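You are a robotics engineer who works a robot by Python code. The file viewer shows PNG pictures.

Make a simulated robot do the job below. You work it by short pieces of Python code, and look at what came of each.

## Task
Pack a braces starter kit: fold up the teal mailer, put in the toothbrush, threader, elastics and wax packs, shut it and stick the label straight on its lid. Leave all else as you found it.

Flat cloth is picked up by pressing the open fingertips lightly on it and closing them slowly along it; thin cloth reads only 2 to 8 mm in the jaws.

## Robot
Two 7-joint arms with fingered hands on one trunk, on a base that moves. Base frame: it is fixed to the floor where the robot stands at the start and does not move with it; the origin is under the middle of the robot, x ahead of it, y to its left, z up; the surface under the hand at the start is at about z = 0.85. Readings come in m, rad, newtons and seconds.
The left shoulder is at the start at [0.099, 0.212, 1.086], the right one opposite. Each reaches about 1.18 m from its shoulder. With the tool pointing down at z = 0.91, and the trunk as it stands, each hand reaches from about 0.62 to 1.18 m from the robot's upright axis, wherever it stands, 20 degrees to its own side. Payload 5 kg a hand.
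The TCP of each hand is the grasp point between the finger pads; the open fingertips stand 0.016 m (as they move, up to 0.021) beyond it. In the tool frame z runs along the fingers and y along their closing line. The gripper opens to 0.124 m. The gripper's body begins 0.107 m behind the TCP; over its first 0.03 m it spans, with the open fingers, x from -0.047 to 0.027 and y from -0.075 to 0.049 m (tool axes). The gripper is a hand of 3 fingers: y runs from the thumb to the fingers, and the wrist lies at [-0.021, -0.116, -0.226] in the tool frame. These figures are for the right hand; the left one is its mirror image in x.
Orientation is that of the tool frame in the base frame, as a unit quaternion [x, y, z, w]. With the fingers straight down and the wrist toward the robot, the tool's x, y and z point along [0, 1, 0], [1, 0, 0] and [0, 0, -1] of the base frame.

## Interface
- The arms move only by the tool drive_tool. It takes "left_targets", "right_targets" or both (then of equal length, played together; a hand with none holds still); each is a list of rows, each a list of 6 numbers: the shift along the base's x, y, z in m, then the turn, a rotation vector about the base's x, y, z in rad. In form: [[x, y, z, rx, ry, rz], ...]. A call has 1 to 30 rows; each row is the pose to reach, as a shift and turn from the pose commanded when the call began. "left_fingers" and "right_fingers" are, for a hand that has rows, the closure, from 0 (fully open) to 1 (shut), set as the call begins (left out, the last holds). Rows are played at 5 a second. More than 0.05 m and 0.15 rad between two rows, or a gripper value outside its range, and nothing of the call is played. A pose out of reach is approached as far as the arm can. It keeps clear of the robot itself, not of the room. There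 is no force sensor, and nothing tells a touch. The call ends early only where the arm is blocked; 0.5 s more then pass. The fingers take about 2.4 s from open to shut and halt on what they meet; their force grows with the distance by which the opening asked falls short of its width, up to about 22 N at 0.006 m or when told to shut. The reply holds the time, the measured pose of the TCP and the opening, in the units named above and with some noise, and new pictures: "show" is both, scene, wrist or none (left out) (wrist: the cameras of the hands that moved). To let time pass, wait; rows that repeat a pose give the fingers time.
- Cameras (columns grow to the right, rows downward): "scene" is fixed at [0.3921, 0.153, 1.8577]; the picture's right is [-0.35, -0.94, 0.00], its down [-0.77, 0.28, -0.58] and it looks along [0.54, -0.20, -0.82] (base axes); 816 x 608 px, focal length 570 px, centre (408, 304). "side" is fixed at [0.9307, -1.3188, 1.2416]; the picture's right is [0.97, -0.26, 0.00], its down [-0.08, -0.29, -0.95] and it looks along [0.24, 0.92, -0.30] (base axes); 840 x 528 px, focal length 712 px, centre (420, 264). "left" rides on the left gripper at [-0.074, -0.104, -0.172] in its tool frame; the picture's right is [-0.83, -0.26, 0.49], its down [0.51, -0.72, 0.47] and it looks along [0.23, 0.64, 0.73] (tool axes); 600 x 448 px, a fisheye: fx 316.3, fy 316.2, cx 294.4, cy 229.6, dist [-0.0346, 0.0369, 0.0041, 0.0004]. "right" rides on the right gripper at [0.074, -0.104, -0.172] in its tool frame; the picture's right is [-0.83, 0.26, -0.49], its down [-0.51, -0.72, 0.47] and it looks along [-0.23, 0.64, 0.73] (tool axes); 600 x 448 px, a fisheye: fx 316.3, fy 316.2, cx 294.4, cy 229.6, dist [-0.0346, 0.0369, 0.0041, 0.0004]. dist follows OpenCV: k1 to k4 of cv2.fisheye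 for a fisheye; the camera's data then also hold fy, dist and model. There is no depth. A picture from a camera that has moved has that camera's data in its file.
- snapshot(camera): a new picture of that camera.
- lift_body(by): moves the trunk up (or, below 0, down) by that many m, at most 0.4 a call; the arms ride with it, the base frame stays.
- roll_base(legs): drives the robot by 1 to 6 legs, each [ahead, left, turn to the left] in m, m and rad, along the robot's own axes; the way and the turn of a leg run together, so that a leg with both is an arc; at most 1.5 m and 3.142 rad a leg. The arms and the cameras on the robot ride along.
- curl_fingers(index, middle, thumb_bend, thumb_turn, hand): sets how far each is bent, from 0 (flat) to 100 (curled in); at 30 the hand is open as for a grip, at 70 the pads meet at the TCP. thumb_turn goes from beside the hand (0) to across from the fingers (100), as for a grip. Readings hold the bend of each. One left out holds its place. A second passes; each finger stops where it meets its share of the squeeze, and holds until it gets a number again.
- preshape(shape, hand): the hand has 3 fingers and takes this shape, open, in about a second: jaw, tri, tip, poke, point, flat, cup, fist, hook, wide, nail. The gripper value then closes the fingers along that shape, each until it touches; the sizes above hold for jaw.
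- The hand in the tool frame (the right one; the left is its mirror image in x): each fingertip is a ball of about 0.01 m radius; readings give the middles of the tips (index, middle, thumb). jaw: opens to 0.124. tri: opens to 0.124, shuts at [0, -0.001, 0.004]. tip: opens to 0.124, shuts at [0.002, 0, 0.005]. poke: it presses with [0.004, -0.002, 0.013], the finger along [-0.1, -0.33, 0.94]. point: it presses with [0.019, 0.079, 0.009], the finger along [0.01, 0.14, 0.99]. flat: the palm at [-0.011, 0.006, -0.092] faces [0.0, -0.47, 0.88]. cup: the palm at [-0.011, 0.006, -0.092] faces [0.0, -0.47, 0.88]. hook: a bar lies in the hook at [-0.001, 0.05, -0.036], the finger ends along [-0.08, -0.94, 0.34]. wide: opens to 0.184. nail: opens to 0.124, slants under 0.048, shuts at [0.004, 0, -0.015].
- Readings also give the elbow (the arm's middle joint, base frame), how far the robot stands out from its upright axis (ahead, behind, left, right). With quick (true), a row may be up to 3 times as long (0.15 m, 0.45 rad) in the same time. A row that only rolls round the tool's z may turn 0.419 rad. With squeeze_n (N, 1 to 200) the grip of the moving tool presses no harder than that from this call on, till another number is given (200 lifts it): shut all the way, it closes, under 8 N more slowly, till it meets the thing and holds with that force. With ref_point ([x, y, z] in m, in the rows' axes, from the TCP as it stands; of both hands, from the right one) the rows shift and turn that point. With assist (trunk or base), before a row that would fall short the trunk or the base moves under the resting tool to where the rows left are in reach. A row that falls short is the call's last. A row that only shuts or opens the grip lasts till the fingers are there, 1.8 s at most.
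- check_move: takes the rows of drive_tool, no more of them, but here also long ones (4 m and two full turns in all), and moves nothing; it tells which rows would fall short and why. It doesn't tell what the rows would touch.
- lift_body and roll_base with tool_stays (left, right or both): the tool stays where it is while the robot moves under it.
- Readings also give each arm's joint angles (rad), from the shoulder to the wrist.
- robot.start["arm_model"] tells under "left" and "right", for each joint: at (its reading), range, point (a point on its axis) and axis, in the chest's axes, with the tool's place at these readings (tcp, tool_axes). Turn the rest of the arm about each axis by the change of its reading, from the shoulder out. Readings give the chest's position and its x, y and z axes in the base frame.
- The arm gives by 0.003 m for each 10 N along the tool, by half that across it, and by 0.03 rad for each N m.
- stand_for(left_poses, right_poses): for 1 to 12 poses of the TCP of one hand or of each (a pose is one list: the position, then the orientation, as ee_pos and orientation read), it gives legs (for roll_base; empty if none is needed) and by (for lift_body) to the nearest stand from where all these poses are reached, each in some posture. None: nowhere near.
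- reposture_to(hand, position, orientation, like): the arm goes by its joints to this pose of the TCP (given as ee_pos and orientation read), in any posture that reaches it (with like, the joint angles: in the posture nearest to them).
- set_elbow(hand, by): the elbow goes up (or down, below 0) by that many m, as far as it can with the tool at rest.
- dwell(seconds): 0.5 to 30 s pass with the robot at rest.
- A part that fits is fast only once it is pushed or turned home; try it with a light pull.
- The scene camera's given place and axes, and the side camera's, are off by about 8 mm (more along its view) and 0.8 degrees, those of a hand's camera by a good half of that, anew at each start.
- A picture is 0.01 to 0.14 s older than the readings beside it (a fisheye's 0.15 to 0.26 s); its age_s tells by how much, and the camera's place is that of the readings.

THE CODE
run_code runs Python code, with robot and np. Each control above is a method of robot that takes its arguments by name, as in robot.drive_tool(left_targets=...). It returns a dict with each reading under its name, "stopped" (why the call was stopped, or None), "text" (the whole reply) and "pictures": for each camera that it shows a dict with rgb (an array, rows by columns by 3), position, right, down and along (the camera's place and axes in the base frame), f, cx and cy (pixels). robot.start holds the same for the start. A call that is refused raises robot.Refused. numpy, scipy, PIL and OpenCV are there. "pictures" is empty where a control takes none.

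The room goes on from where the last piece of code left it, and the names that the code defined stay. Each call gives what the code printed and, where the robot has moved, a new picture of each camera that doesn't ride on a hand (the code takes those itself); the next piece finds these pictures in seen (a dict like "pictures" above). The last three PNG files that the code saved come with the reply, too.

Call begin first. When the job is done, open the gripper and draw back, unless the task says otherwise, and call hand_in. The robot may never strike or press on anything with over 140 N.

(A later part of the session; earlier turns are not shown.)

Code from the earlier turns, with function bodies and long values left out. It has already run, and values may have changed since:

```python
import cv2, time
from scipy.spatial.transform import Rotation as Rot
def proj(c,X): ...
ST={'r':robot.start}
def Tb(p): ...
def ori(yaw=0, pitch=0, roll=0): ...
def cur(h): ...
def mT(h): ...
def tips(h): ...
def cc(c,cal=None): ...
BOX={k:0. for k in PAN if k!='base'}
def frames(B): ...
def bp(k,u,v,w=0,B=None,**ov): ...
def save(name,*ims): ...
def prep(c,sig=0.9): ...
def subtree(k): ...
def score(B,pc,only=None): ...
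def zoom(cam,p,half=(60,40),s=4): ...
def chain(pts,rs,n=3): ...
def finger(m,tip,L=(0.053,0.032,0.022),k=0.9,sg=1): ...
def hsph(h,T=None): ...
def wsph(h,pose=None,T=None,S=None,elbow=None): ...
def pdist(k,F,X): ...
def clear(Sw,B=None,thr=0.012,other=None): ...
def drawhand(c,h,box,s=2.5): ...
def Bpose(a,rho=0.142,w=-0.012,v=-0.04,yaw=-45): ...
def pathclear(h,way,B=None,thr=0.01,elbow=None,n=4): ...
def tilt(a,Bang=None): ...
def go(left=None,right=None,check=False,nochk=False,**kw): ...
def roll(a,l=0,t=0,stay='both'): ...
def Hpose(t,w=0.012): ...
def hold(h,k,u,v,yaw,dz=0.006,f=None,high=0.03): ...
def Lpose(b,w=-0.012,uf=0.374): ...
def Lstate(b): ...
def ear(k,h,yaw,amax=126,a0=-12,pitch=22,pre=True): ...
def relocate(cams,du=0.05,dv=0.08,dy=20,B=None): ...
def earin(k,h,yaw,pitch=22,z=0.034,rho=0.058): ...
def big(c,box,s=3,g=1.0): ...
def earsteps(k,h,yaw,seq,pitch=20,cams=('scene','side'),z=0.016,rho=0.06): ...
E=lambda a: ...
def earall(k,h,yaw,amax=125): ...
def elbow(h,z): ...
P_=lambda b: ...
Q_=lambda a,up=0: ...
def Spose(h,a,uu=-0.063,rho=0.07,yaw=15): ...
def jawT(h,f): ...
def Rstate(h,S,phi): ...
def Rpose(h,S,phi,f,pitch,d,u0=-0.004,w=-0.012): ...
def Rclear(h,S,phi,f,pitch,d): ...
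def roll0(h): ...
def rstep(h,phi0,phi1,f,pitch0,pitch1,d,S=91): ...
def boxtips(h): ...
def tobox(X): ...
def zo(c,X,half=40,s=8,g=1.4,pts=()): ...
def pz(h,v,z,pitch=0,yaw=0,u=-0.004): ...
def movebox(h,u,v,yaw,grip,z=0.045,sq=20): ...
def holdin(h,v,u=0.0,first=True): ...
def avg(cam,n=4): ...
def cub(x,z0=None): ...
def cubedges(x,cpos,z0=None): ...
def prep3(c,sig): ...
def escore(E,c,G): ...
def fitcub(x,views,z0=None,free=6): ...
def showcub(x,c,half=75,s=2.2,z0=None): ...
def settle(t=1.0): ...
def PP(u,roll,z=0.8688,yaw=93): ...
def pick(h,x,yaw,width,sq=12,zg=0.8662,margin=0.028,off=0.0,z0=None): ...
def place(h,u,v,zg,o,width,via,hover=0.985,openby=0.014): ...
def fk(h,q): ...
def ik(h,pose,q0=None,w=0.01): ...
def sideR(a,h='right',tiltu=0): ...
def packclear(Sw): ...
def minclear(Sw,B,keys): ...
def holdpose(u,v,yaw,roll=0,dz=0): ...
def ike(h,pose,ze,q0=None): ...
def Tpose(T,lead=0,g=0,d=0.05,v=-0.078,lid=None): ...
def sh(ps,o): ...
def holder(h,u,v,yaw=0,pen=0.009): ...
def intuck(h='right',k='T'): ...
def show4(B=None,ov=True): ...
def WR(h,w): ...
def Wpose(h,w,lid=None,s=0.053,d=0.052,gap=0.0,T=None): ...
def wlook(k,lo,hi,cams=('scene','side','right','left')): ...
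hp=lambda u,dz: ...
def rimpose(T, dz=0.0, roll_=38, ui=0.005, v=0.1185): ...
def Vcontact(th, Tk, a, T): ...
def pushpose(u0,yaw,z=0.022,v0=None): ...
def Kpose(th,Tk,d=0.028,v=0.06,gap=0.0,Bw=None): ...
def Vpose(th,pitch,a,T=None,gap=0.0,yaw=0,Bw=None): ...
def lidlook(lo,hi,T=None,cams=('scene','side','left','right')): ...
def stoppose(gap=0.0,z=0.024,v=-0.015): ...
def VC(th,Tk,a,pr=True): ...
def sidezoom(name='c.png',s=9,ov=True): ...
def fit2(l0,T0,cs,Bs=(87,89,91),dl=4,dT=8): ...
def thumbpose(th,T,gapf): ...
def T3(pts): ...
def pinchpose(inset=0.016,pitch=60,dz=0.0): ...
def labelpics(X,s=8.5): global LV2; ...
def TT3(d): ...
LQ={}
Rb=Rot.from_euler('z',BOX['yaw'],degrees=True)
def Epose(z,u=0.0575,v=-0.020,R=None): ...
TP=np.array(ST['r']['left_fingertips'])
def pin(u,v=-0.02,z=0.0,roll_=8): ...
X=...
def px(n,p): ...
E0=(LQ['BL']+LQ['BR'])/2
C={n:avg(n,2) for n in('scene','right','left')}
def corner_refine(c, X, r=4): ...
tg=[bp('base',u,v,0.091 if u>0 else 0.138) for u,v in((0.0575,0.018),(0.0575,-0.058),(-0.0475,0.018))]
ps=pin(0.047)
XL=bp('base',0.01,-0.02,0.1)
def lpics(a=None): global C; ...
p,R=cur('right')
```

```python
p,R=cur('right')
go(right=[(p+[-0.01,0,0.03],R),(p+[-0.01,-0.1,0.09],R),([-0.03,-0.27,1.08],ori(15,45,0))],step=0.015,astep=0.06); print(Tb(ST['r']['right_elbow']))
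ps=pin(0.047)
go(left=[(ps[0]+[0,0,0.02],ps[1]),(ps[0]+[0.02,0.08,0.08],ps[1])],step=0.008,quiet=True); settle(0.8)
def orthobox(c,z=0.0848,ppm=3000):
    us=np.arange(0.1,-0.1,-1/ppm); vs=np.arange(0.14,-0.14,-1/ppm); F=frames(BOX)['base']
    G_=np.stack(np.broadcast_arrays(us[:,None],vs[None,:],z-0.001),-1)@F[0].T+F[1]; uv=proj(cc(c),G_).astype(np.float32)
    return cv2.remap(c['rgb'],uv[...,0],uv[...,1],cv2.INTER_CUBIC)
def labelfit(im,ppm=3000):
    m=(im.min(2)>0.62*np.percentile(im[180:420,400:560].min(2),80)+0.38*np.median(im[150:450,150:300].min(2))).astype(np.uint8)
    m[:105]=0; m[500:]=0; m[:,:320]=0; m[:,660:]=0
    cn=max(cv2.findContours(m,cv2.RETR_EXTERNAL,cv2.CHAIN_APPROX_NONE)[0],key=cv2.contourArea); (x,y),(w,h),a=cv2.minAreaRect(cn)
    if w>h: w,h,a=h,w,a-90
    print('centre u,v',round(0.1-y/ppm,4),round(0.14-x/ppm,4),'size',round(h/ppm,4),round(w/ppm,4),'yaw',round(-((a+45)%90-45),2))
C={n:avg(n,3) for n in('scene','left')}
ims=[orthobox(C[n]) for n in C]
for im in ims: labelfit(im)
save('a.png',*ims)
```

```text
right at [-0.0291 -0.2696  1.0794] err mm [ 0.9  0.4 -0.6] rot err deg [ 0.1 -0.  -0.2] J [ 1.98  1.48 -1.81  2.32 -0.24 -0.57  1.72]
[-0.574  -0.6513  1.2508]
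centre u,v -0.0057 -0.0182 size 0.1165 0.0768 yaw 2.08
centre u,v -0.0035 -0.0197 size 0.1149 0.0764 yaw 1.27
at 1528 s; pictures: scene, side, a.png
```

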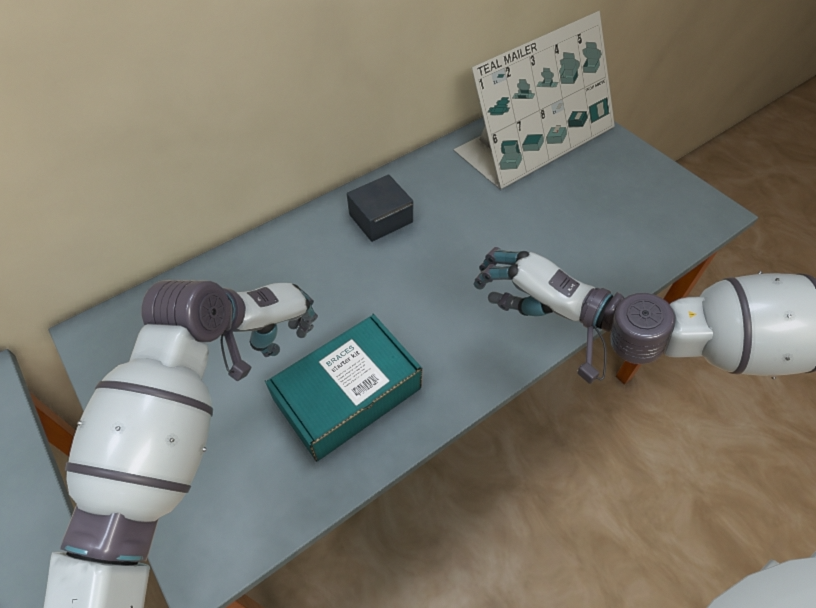

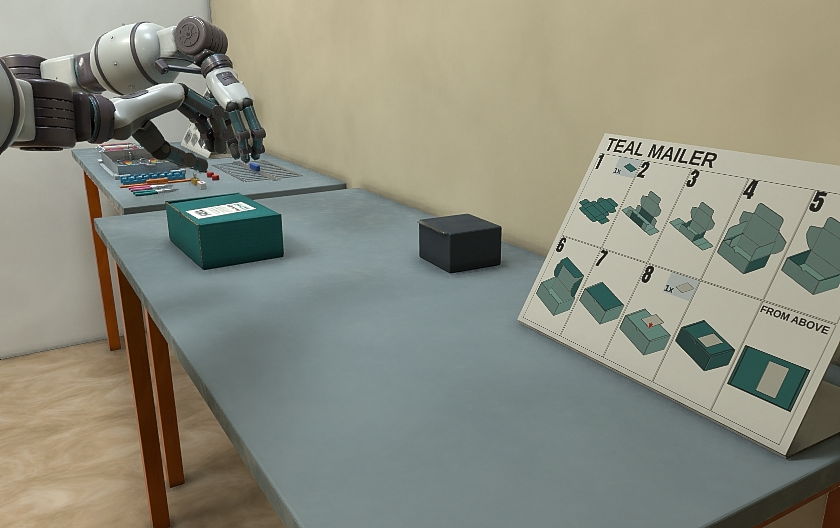

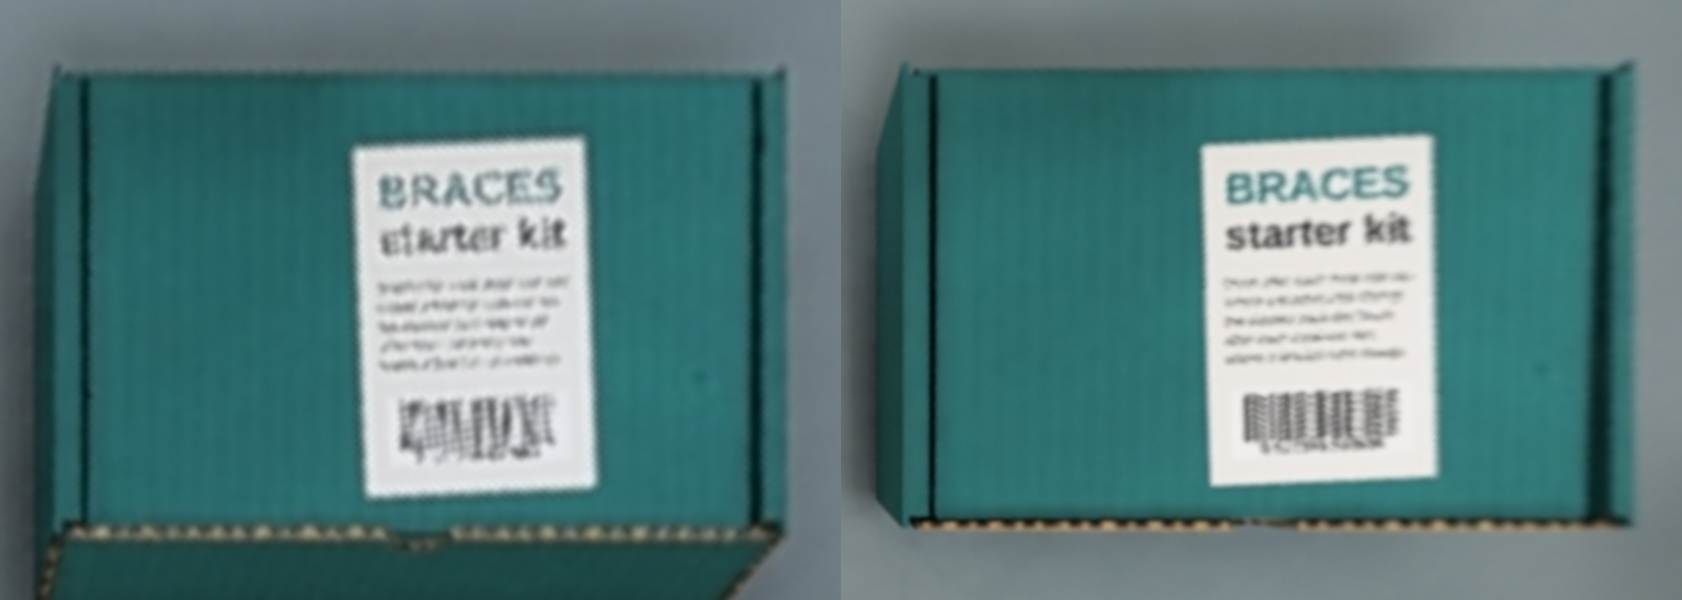

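```python
print(BOX)
print(cur('left'), boxtips('left'))
print(TP)
C={n:avg(n,2) for n in('scene','left')}
ims=[orthobox(C[n]) for n in C]
for im in ims:
    try: print(labelfit(im))
    except Exception as e: print(e)
print([type(i) for i in ims])
```

```text
{'F': 90, 'B': 90, 'lid': 91.5, 'T': 89, 'eFL': 90, 'eBL': 90, 'wL': 95.0, 'SL': 90, 'rL': 90, 'iL': 90, 'eFR': 90, 'eBR': 90, 'wR': 88.0, 'SR': 90, 'rR': 90, 'iR': 90, 'u': np.float64(0.05705249081922543), 'v': np.float64(-0.009511226260954735), 'yaw': np.float64(0.8425459763768448), 'dz': 0.0, 'rx': 0.0, 'ry': 0.0}
err [ 0.1  0.1 -0.8] [[0.0666, 0.0324, 0.1723], [0.0907, 0.0345, 0.1754], [0.0678, 0.0873, 0.1721]] 0.0359
(array([0.1272, 0.0512, 1.0293]), Rotation.from_matrix(array([[ 0.9778,  0.1553,  0.1407],
                            [ 0.1591, -0.9871, -0.0163],
                            [ 0.1364,  0.0383, -0.9899]]))) None
[[-0.0076  0.0264  0.0046]
 [ 0.0155  0.0272  0.0045]
 [ 0.0003 -0.0276  0.0036]]
centre u,v -0.0058 -0.0182 size 0.1163 0.0768 yaw 2.12
None
centre u,v -0.0035 -0.0197 size 0.1149 0.0764 yaw 1.27
None
[<class 'numpy.ndarray'>, <class 'numpy.ndarray'>]
at 1528 s; pictures: none, as the robot has not moved
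```

```python
from PIL import Image
Image.fromarray(np.hstack(ims)).save('o.png')
Image.fromarray(C['scene']['rgb'].astype(np.uint8)).save('s.png')
```

```text
at 1528 s; pictures: o.png, s.png
```

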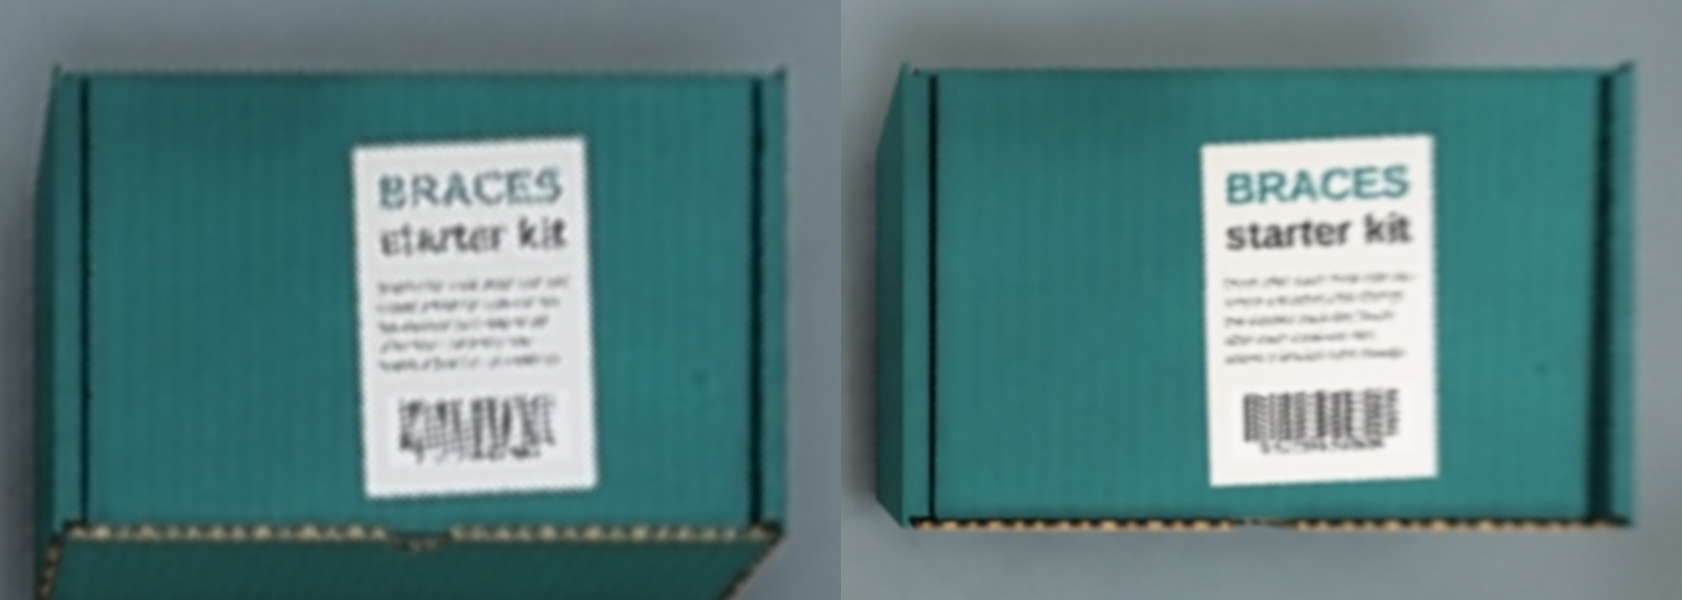

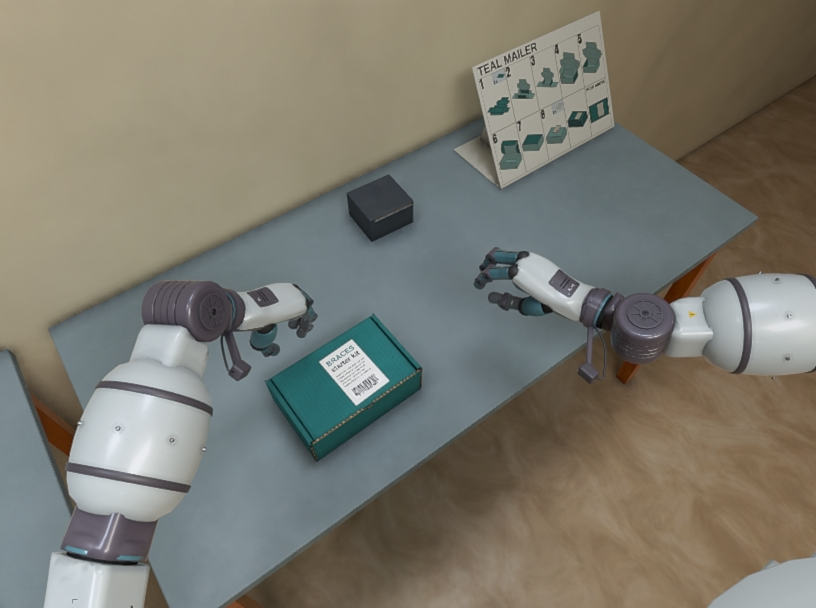

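```python
go(left=[pin(0.0,z=0.06)],quiet=True)
go(left=[pin(-0.004,v=-0.019,z=0.012)],quiet=True,step=0.015); boxtips('left')
go(left=[pin(-0.004,v=-0.019,z=0.0045)],quiet=True,step=0.003); settle(0.5); boxtips('left')
```

```text
err [0.8 2.8 1.4] [[-0.0051, -0.0437, 0.1052], [0.0189, -0.0416, 0.1083], [-0.004, 0.0113, 0.105]] 0.0362
err [1.3 1.  0. ] [[-0.0045, -0.0455, 0.0963], [0.0196, -0.0434, 0.0994], [-0.0033, 0.0095, 0.0961]] 0.0362
at 1532 s; pictures: scene, side
```

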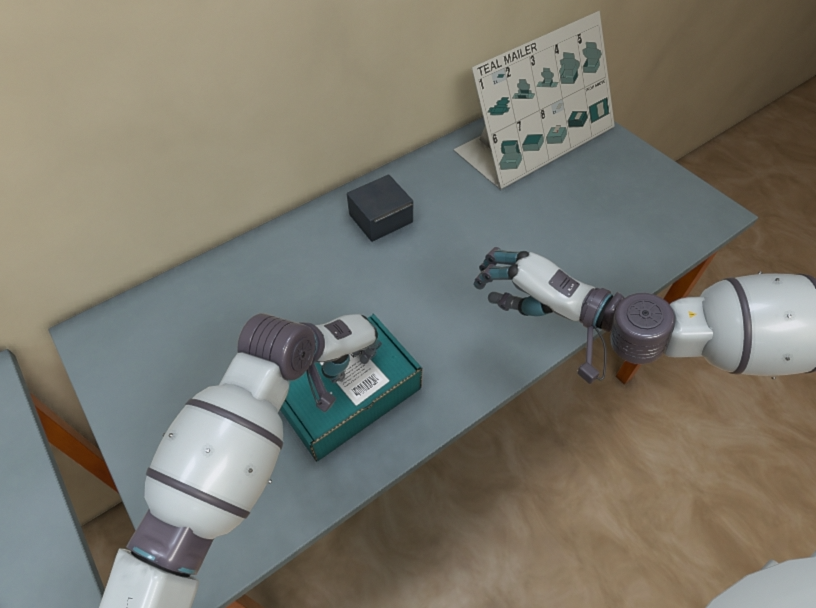

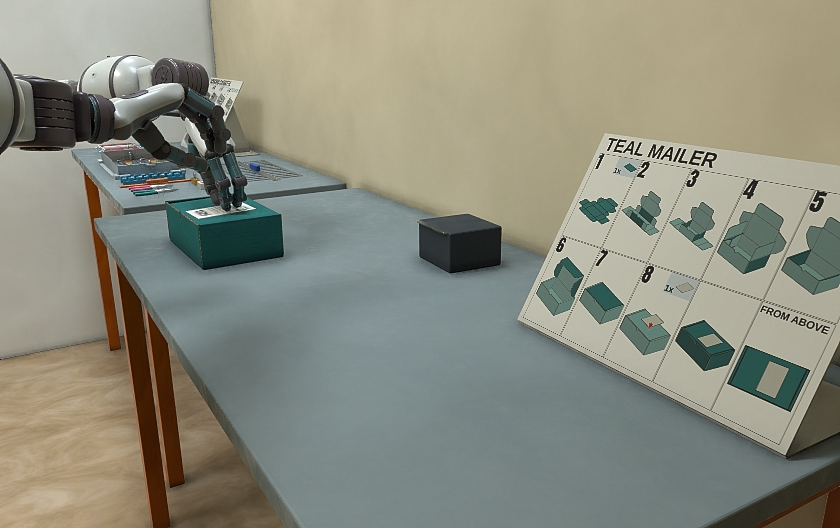

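```python
for z in (0.0035,0.0025,0.0015):
    go(left=[pin(-0.004,v=-0.019,z=z)],quiet=True,step=0.003); settle(0.5); boxtips('left')
```

```text
err [0.9 0.4 0.4] [[-0.0049, -0.0461, 0.0957], [0.0192, -0.044, 0.0988], [-0.0037, 0.0089, 0.0955]] 0.0354
err [0.4 0.2 0.7] [[-0.0054, -0.0462, 0.095], [0.0187, -0.0442, 0.098], [-0.0045, 0.0085, 0.0949]] 0.0362
err [ 0.6 -0.2  2. ] [[-0.0051, -0.0466, 0.0952], [0.0189, -0.0446, 0.0983], [-0.0039, 0.0097, 0.0946]] 0.0341
at 1535 s; pictures: scene, side
```

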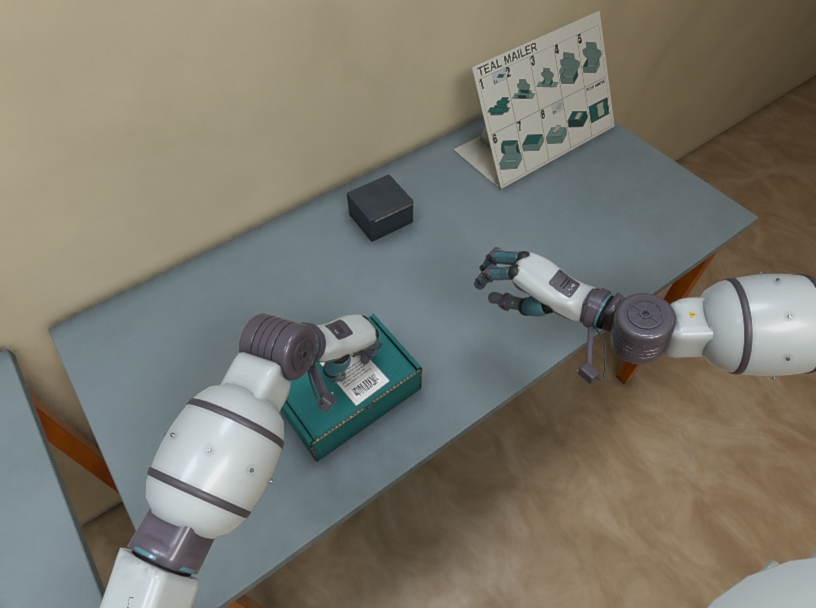

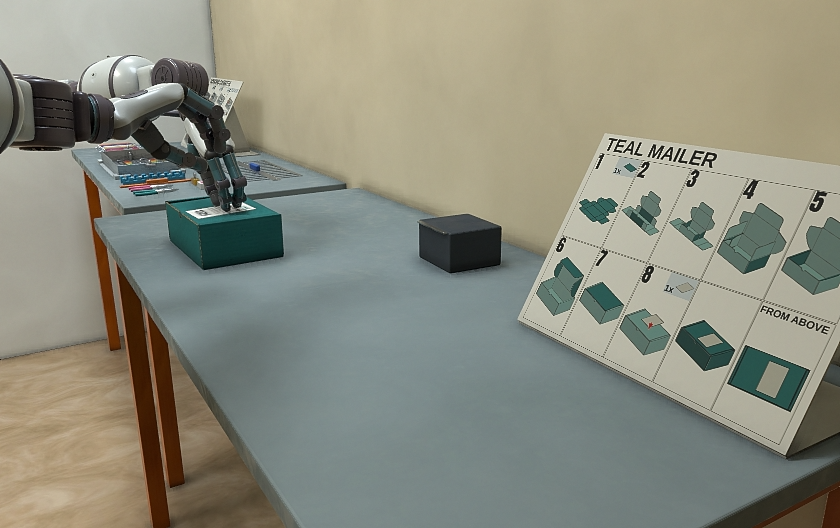

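```python
p,R=cur('left')
mid=p+R.apply((TP[0]+TP[2])/2)
Q=Rot.from_euler('z',-1.9,degrees=True)
p2=mid+Q.apply(p-mid); R2=Q*R
go(left=[(p2,R2)],quiet=True,astep=0.008); settle(0.5); boxtips('left')
go(left=[(p2+[0,0,0.02],R2)],quiet=True,step=0.005)
ph,Rh=pin(0.047)
go(left=[(p2+[0,0,0.06],R2),(ph+np.array([0.02,0.08,0.08]),Rh)],quiet=True); settle(0.5)
C={n:avg(n,3) for n in('scene','left')}
ims=[orthobox(C[n]) for n in C]
for im in ims: labelfit(im)
Image.fromarray(np.hstack(ims)).save('o.png')
```

```text
err [0.3 0.2 1.8] [[-0.0061, -0.0462, 0.095], [0.018, -0.0448, 0.0982], [-0.0036, 0.0086, 0.095]] 0.0351
centre u,v -0.0058 -0.0182 size 0.1163 0.0768 yaw 2.2
centre u,v -0.0035 -0.019 size 0.1148 0.0765 yaw 1.37
at 1540 s; pictures: scene, side, o.png
```

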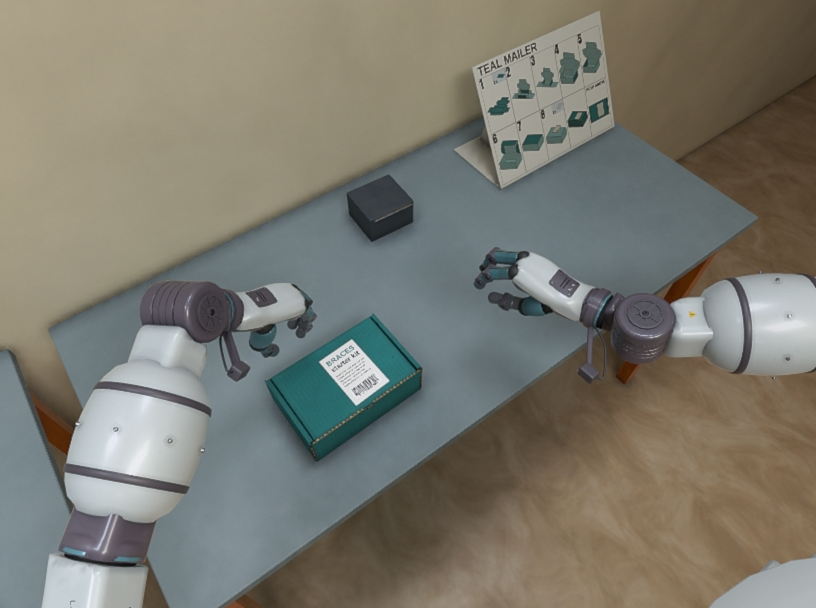

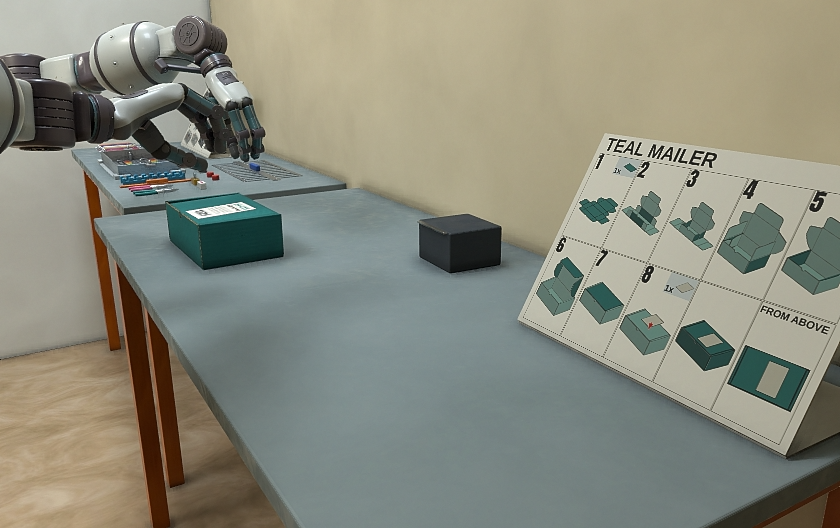

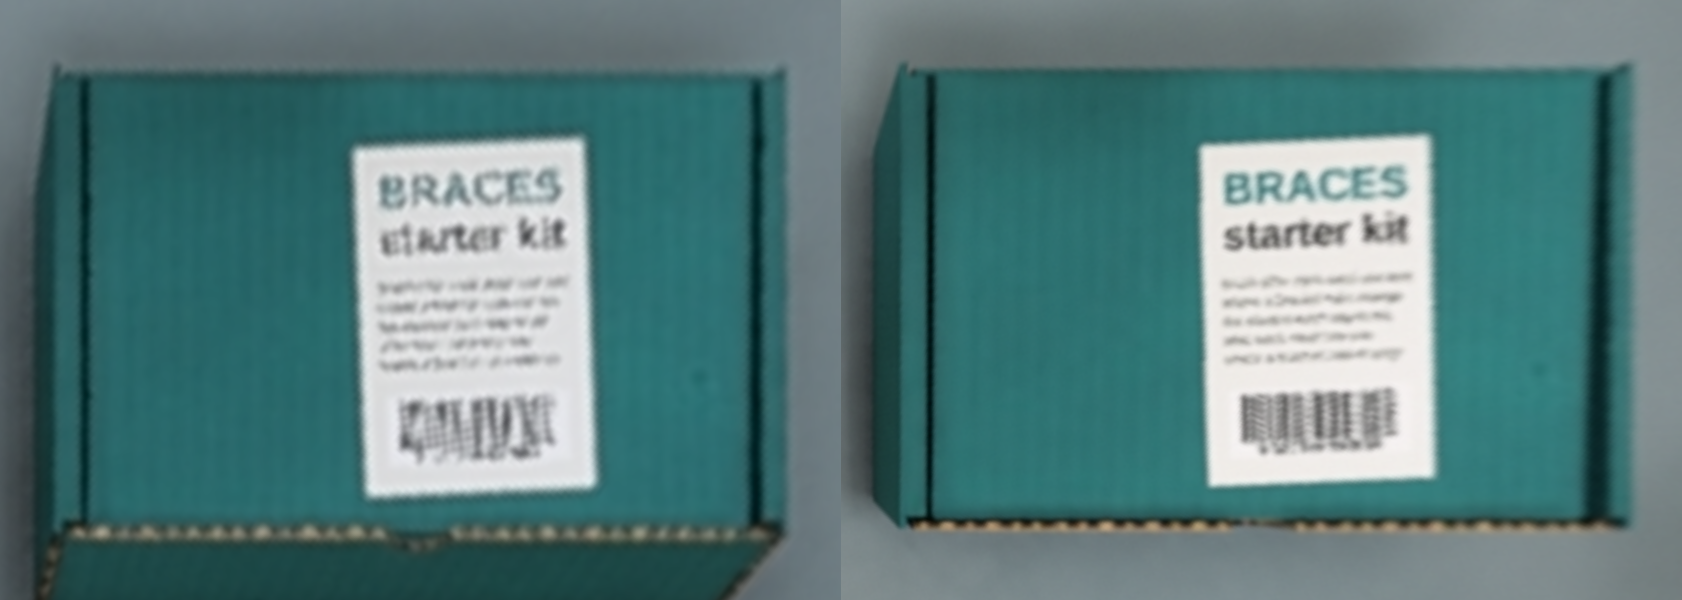

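```python
def vlab(u): return -0.019+np.tan(np.radians(1.7))*(u+0.004)
go(left=[pin(0.044,v=vlab(0.044),z=0.05)],quiet=True)
for u in np.arange(0.044,-0.0531,-0.012):
    v=vlab(u)
    zc=0.003+ (u+0.004)*0.026   # contact level
    go(left=[pin(u,v=v,z=zc+0.008)],quiet=True,step=0.015,nochk=True)
    go(left=[pin(u,v=v,z=zc-0.0045)],quiet=True,step=0.004,nochk=True); settle(0.8); print(round(u,3),end=' '); boxtips('left')
    go(left=[pin(u,v=v,z=zc+0.008)],quiet=True,step=0.007,nochk=True)
```

```text
0.044 err [-1.4  0.4  4.5] [[0.0411, -0.0446, 0.0973], [0.0651, -0.0424, 0.1003], [0.0422, 0.0096, 0.0967]] 0.0333
0.032 err [0.8 0.2 5.2] [[0.0313, -0.0452, 0.0972], [0.0554, -0.043, 0.1003], [0.0331, 0.0103, 0.0972]] 0.0351
0.02 err [-0.  -0.3  5. ] [[0.0185, -0.0461, 0.0965], [0.0425, -0.0439, 0.0995], [0.0191, 0.0085, 0.0958]] 0.0338
0.008 err [-0.4  0.1  4.7] [[0.0061, -0.046, 0.0955], [0.0301, -0.0438, 0.0986], [0.0068, 0.011, 0.0959]] 0.0358
-0.004 err [-1.5 -1.   5.2] [[-0.007, -0.0475, 0.0954], [0.0171, -0.0453, 0.0984], [-0.0063, 0.0081, 0.0946]] 0.0332
-0.016 err [-0.9 -1.5  4.8] [[-0.0184, -0.0483, 0.0943], [0.0056, -0.0462, 0.0974], [-0.0174, 0.0068, 0.0942]] 0.0336
-0.028 err [ 0.1 -0.3  5.2] [[-0.0293, -0.0474, 0.0941], [-0.0053, -0.0453, 0.0971], [-0.0275, 0.008, 0.0944]] 0.0354
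-0.04 err [-1.1 -0.9  6.4] [[-0.0426, -0.0484, 0.0947], [-0.0185, -0.0462, 0.0978], [-0.041, 0.0067, 0.0938]] 0.0341
-0.052 err [-0.3 -0.8  5.8] [[-0.0538, -0.0486, 0.0934], [-0.0298, -0.0465, 0.0964], [-0.0531, 0.0067, 0.0933]] 0.0355
at 1575 s; pictures: scene, side
```

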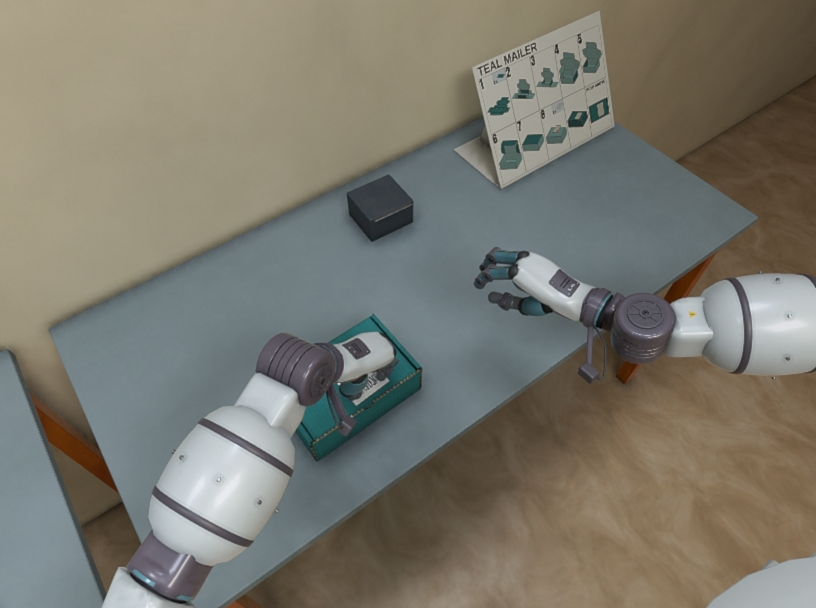

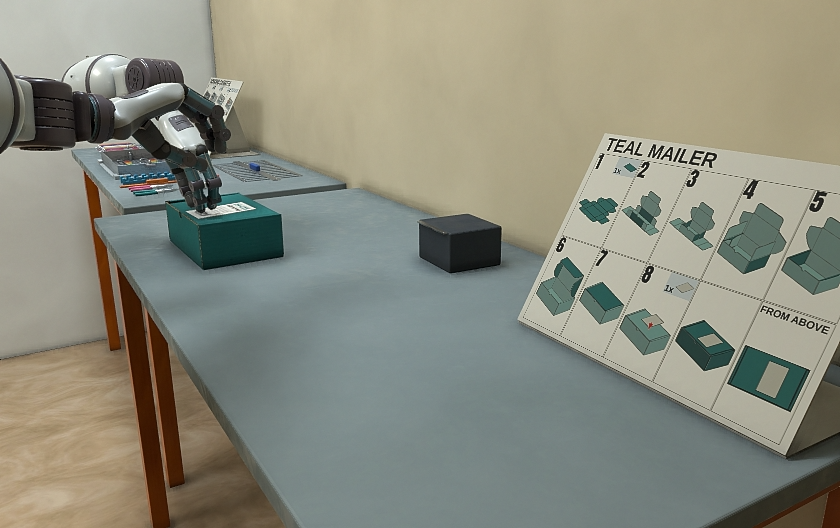

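```python
go(left=[pin(-0.052,v=vlab(-0.052),z=0.03)],quiet=True,step=0.015)
go(left=[pin(-0.052,v=vlab(-0.052),z=0.032)],quiet=True,lf=0.93); settle(1.5)
pm,Rm=mT('left')
TP_old=TP.copy()
TP=Rm.inv().apply(tips('left')-pm); print(TP)
for u,dv in [(u,0) for u in np.arange(-0.052,0.0451,0.016)]+[(u,0.013) for u in (0.044,0.02,-0.004,-0.028,-0.052)]:
    v=vlab(u)+dv
    zc=0.003+ (u+0.004)*0.026
    go(left=[pin(u,v=v,z=zc+0.008)],quiet=True,step=0.015,nochk=True)
    go(left=[pin(u,v=v,z=zc-0.004)],quiet=True,step=0.004,nochk=True); settle(0.8); print(round(u,3),end=' '); boxtips('left')
    go(left=[pin(u,v=v,z=zc+0.008)],quiet=True,step=0.007,nochk=True)
go(left=[pin(-0.04,z=0.06),(ph+np.array([0.02,0.08,0.08]),Rh)],quiet=True); settle(0.5)
C={n:avg(n,3) for n in('scene','left')}
ims=[orthobox(C[n]) for n in C]
for im in ims: labelfit(im)
Image.fromarray(np.hstack(ims)).save('o.png')
```

```text
[[-0.0084  0.0142  0.0057]
 [ 0.0152  0.0141  0.0051]
 [ 0.0006 -0.0153  0.0033]]
-0.052 err [-1.2  0.9  5.6] [[-0.0533, -0.035, 0.0935], [-0.031, -0.0279, 0.097], [-0.0534, -0.0059, 0.0931]] 0.007
-0.036 err [-0.7  0.1  6.3] [[-0.0369, -0.0353, 0.095], [-0.0147, -0.0283, 0.0984], [-0.0375, -0.0046, 0.0951]] 0.0086
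-0.02 err [-1.2 -0.5  5. ] [[-0.0214, -0.0354, 0.0945], [0.0008, -0.0284, 0.098], [-0.0221, -0.0059, 0.0941]] 0.0071
-0.004 err [-0.3 -0.2  5.1] [[-0.0045, -0.0346, 0.0955], [0.0178, -0.0276, 0.099], [-0.0039, -0.0039, 0.0959]] 0.0082
0.012 err [-0.8 -1.3  5.8] [[0.011, -0.0353, 0.097], [0.0332, -0.0283, 0.1005], [0.0099, -0.0055, 0.0962]] 0.0071
0.028 err [-0.9  0.5  3.5] [[0.0269, -0.033, 0.0955], [0.0492, -0.026, 0.099], [0.0266, -0.0023, 0.0958]] 0.0107
0.044 err [-1.   0.9  3.5] [[0.0427, -0.0321, 0.0964], [0.065, -0.0251, 0.0999], [0.0426, -0.0018, 0.0962]] 0.0096
0.044 err [-0.4  1.5  4. ] [[0.0434, -0.0186, 0.0969], [0.0656, -0.0116, 0.1004], [0.0423, 0.0126, 0.0969]] 0.0095
0.02 err [-1.3 -0.1  4.8] [[0.0185, -0.0209, 0.0964], [0.0408, -0.0139, 0.0999], [0.0191, 0.0099, 0.0972]] 0.0084
-0.004 err [-1.9  1.6  5. ] [[-0.0061, -0.0198, 0.0954], [0.0162, -0.0129, 0.0988], [-0.0068, 0.0093, 0.095]] 0.0066
-0.028 err [0.1 1.2 5.6] [[-0.0281, -0.021, 0.0947], [-0.0058, -0.014, 0.0982], [-0.0276, 0.009, 0.0956]] 0.008
-0.052 err [-0.5 -1.6  5.3] [[-0.0527, -0.0245, 0.0932], [-0.0304, -0.0175, 0.0967], [-0.0535, 0.0058, 0.0934]] 0.0097
centre u,v -0.0058 -0.0182 size 0.1165 0.0769 yaw 2.22
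centre u,v -0.0017 -0.0191 size 0.1153 0.0769 yaw 1.34
at 1622 s; pictures: scene, side, o.png
```

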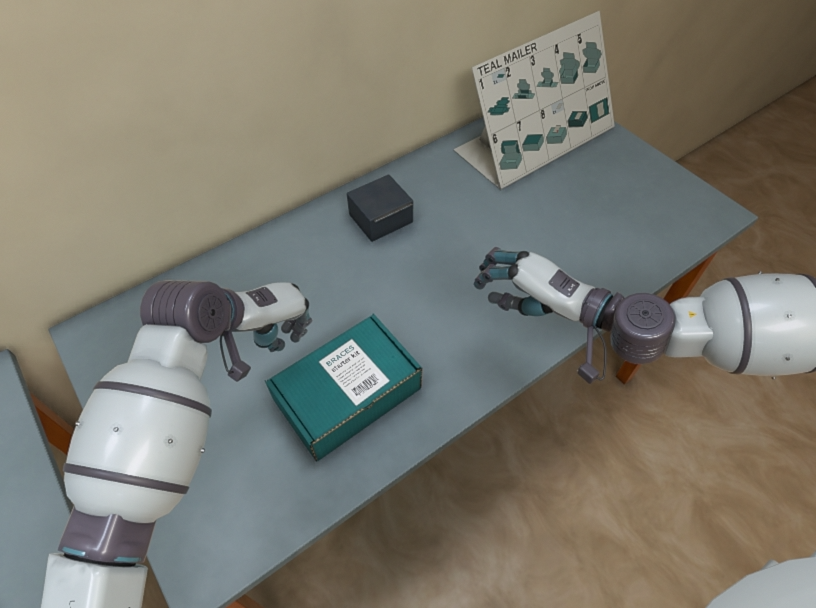

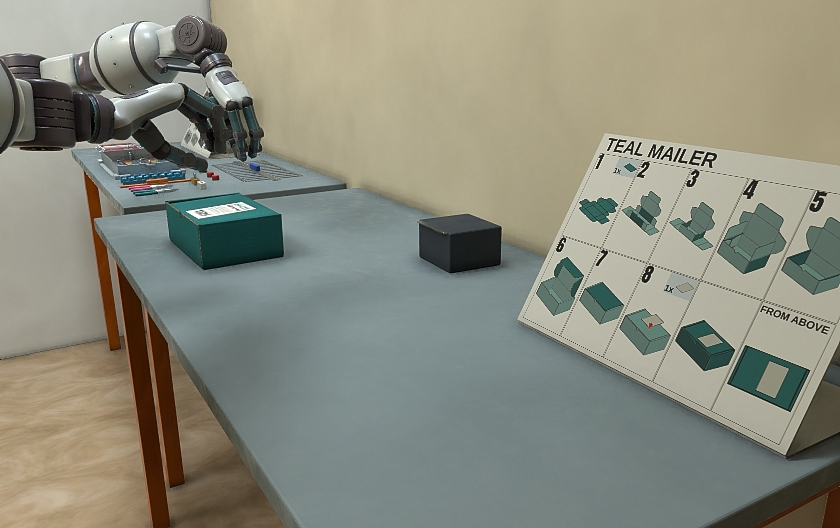

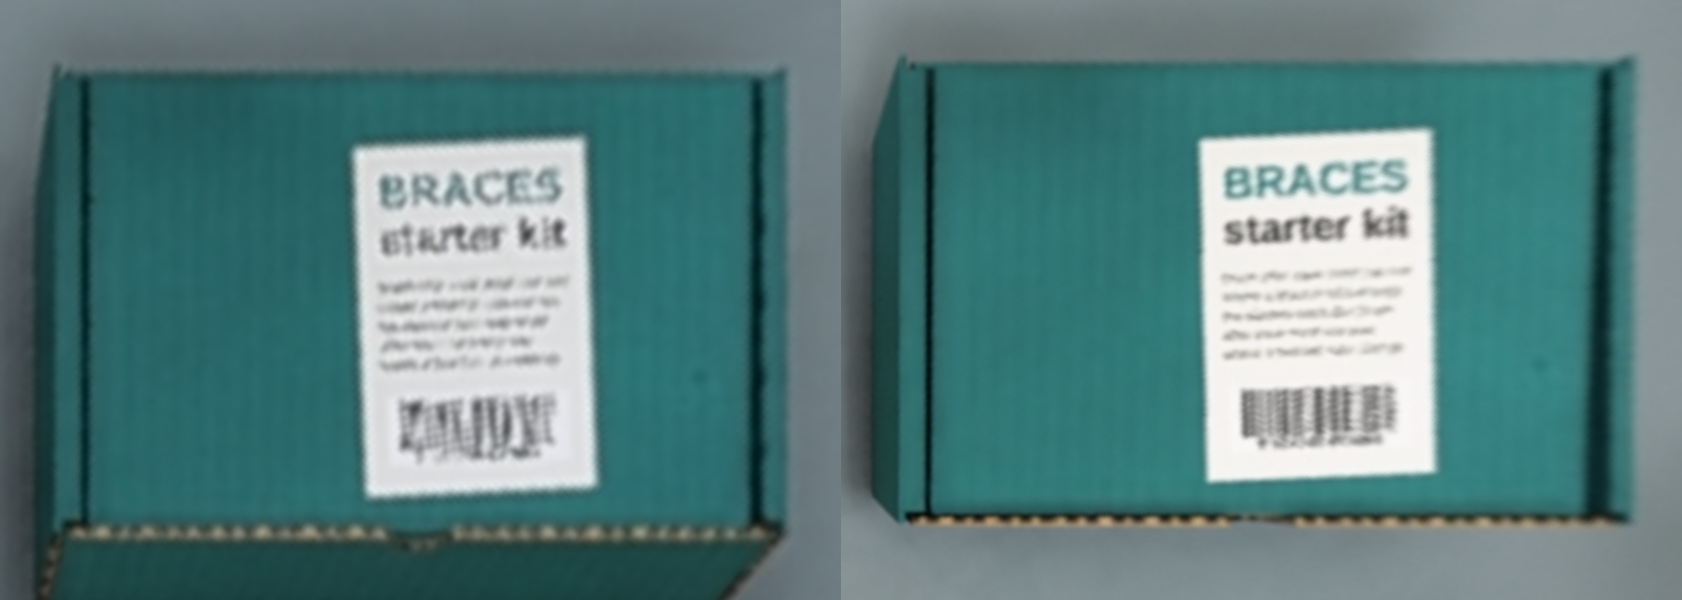

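```python
go(left=[pin(-0.004,z=0.06)],quiet=True)
go(left=[pin(-0.004,v=-0.019,z=0.011)],quiet=True,step=0.015)
go(left=[pin(-0.004,v=-0.019,z=0.0015)],quiet=True,step=0.003); settle(0.5); boxtips('left')
go(left=[pin(-0.004,v=-0.012,z=0.0015)],quiet=True,step=0.0015); settle(0.5); boxtips('left')
go(left=[pin(-0.004,v=-0.012,z=0.015)],quiet=True,step=0.005)
go(left=[pin(-0.004,z=0.06),(ph+np.array([0.02,0.08,0.08]),Rh)],quiet=True); settle(0.5)
C2={n:avg(n,3) for n in('scene','left')}
ims2=[orthobox(C2[n]) for n in C2]
for im in ims2: labelfit(im)
Image.fromarray(np.vstack([np.hstack(ims),np.hstack(ims2)])).save('o.png')
```

```text
err [0.4 0.5 1.3] [[-0.0038, -0.034, 0.0942], [0.0184, -0.027, 0.0976], [-0.0048, -0.0034, 0.0939]] 0.0079
err [-0.9 -0.8  3.7] [[-0.0051, -0.0282, 0.0966], [0.0171, -0.0212, 0.1001], [-0.0058, 0.0017, 0.0966]] 0.0087
centre u,v -0.0057 -0.0182 size 0.1165 0.0768 yaw 2.08
centre u,v -0.0027 -0.0186 size 0.1152 0.0766 yaw 1.3
at 1631 s; pictures: scene, side, o.png
```

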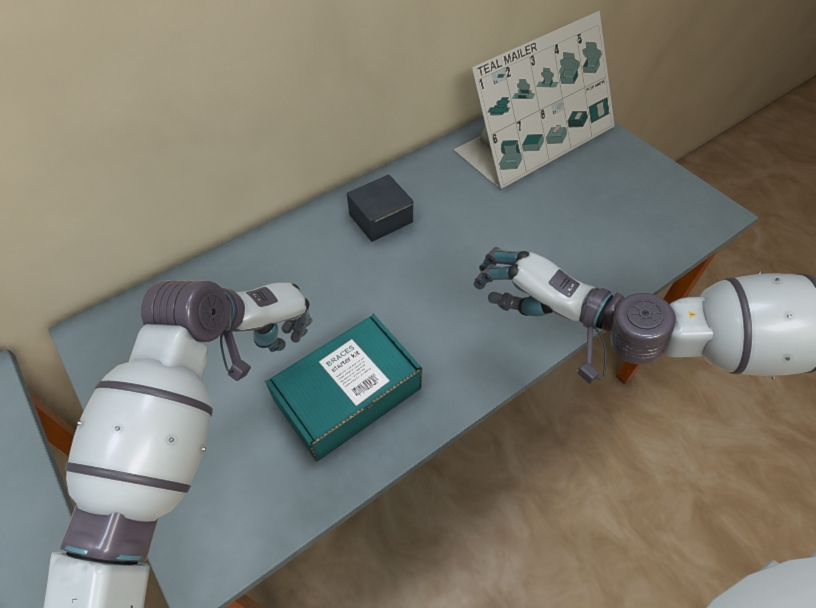

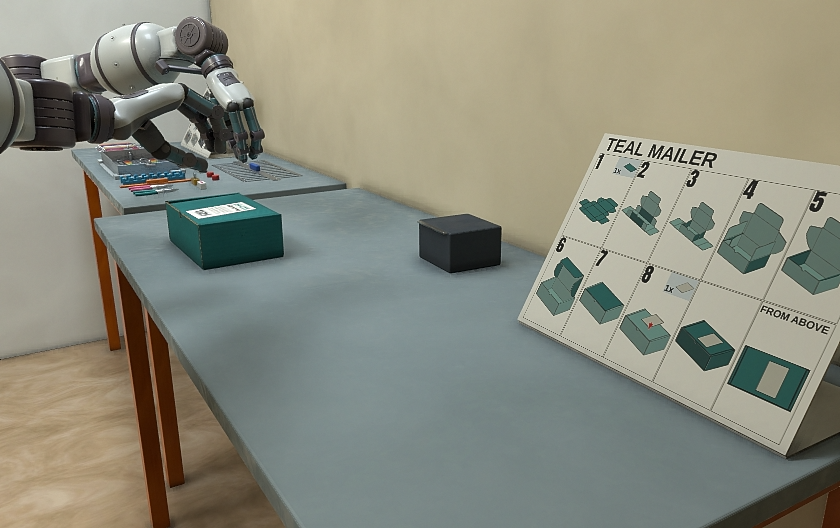

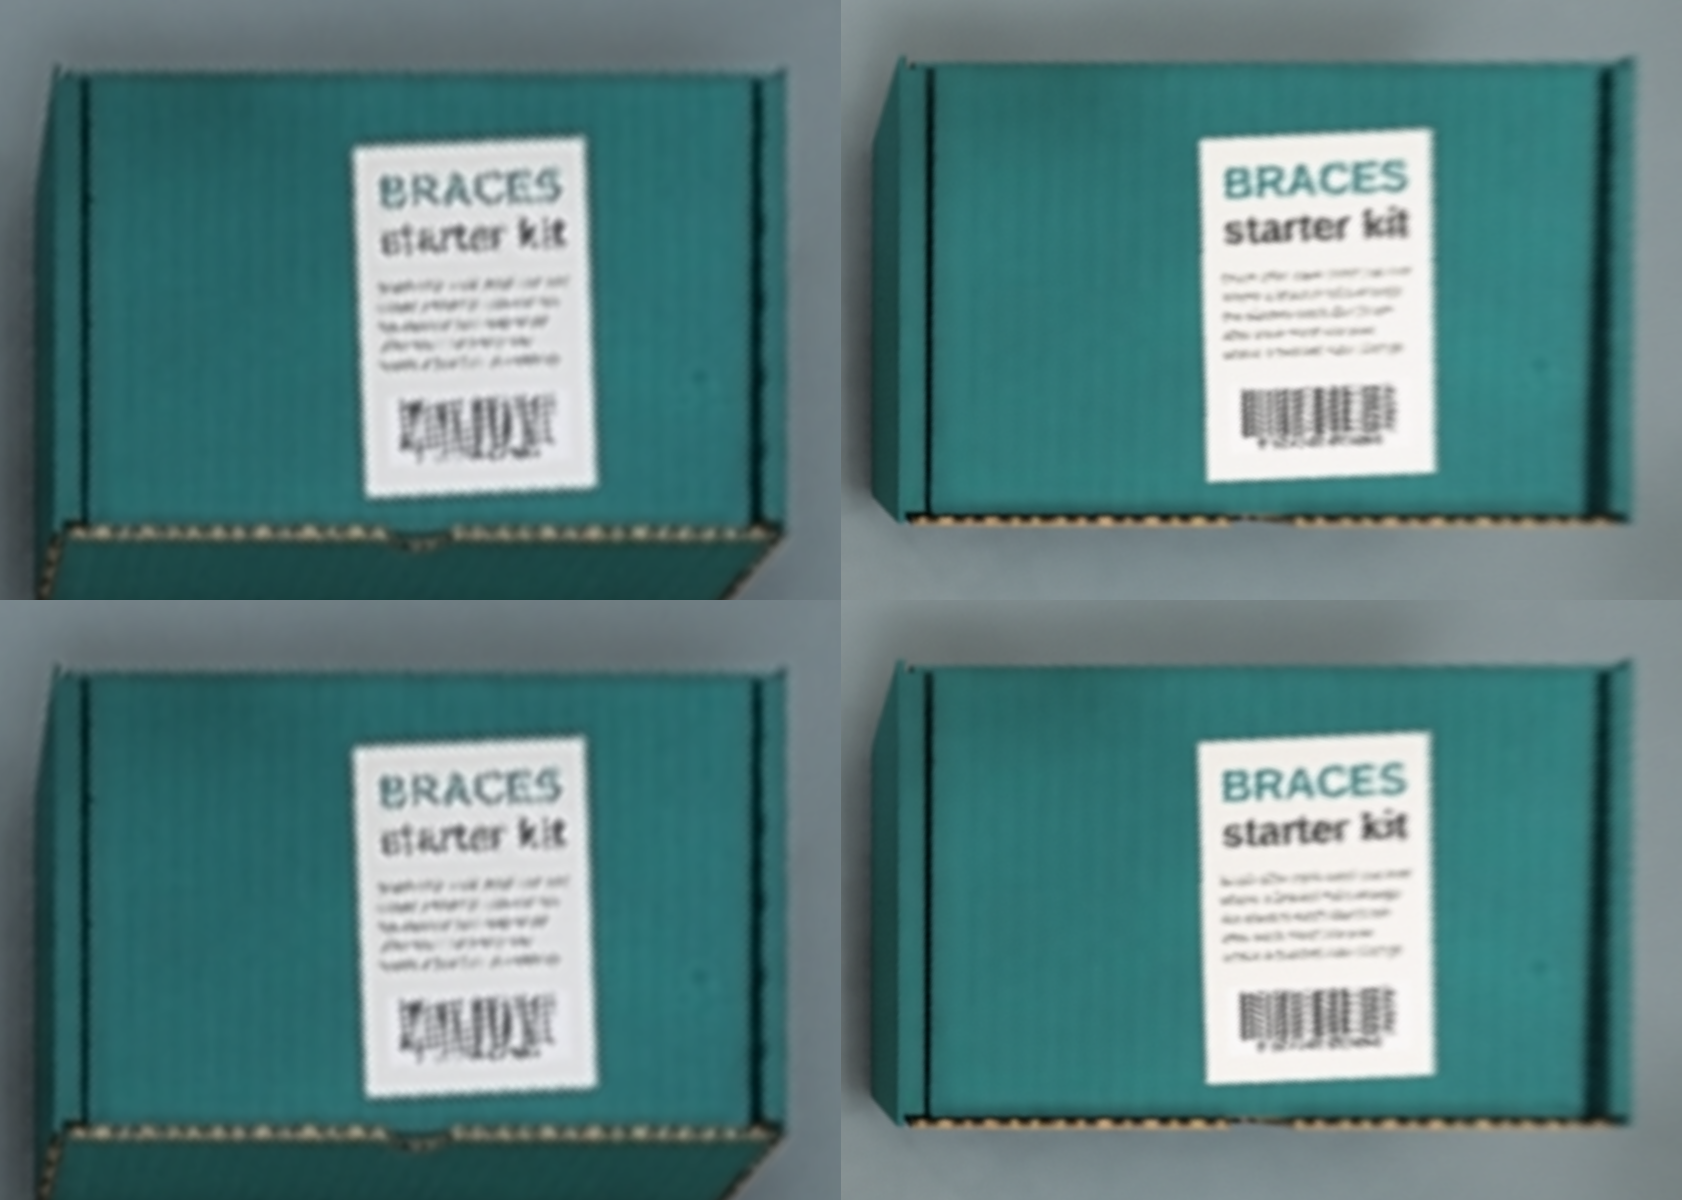

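```python
pl,Rl=cur('left')
go(left=[(pl+np.array([0,0.05,0.06]),Rl),(np.array([0.0,0.3,1.1]),ori(-55,10,0))],quiet=True)
pl,Rl=cur('left'); pr,Rr=cur('right')
go(left=[(pl+np.array([-0.02,0,0.02]),Rl)],right=[(pr+np.array([-0.02,0,0.03]),Rr)],lf=0,rf=0,quiet=True)
r=robot.dwell(seconds=5)
print(r['left_finger_gap'],r['right_finger_gap'])
c=avg('scene',3); s=avg('side',3)
a=cv2.resize(c['rgb'][290:480,245:445].astype(np.uint8),None,fx=4,fy=4,interpolation=cv2.INTER_CUBIC)
b=cv2.resize(s['rgb'][170:297,150:300].astype(np.uint8),None,fx=6,fy=6,interpolation=cv2.INTER_CUBIC)[:760]
Image.fromarray(np.hstack([a,b])).save('o.png')
labelfit(orthobox(c))
```

```text
0.1168 0.1223
centre u,v -0.0057 -0.0182 size 0.1165 0.0769 yaw 2.06
at 1641 s; pictures: scene, side, o.png
```

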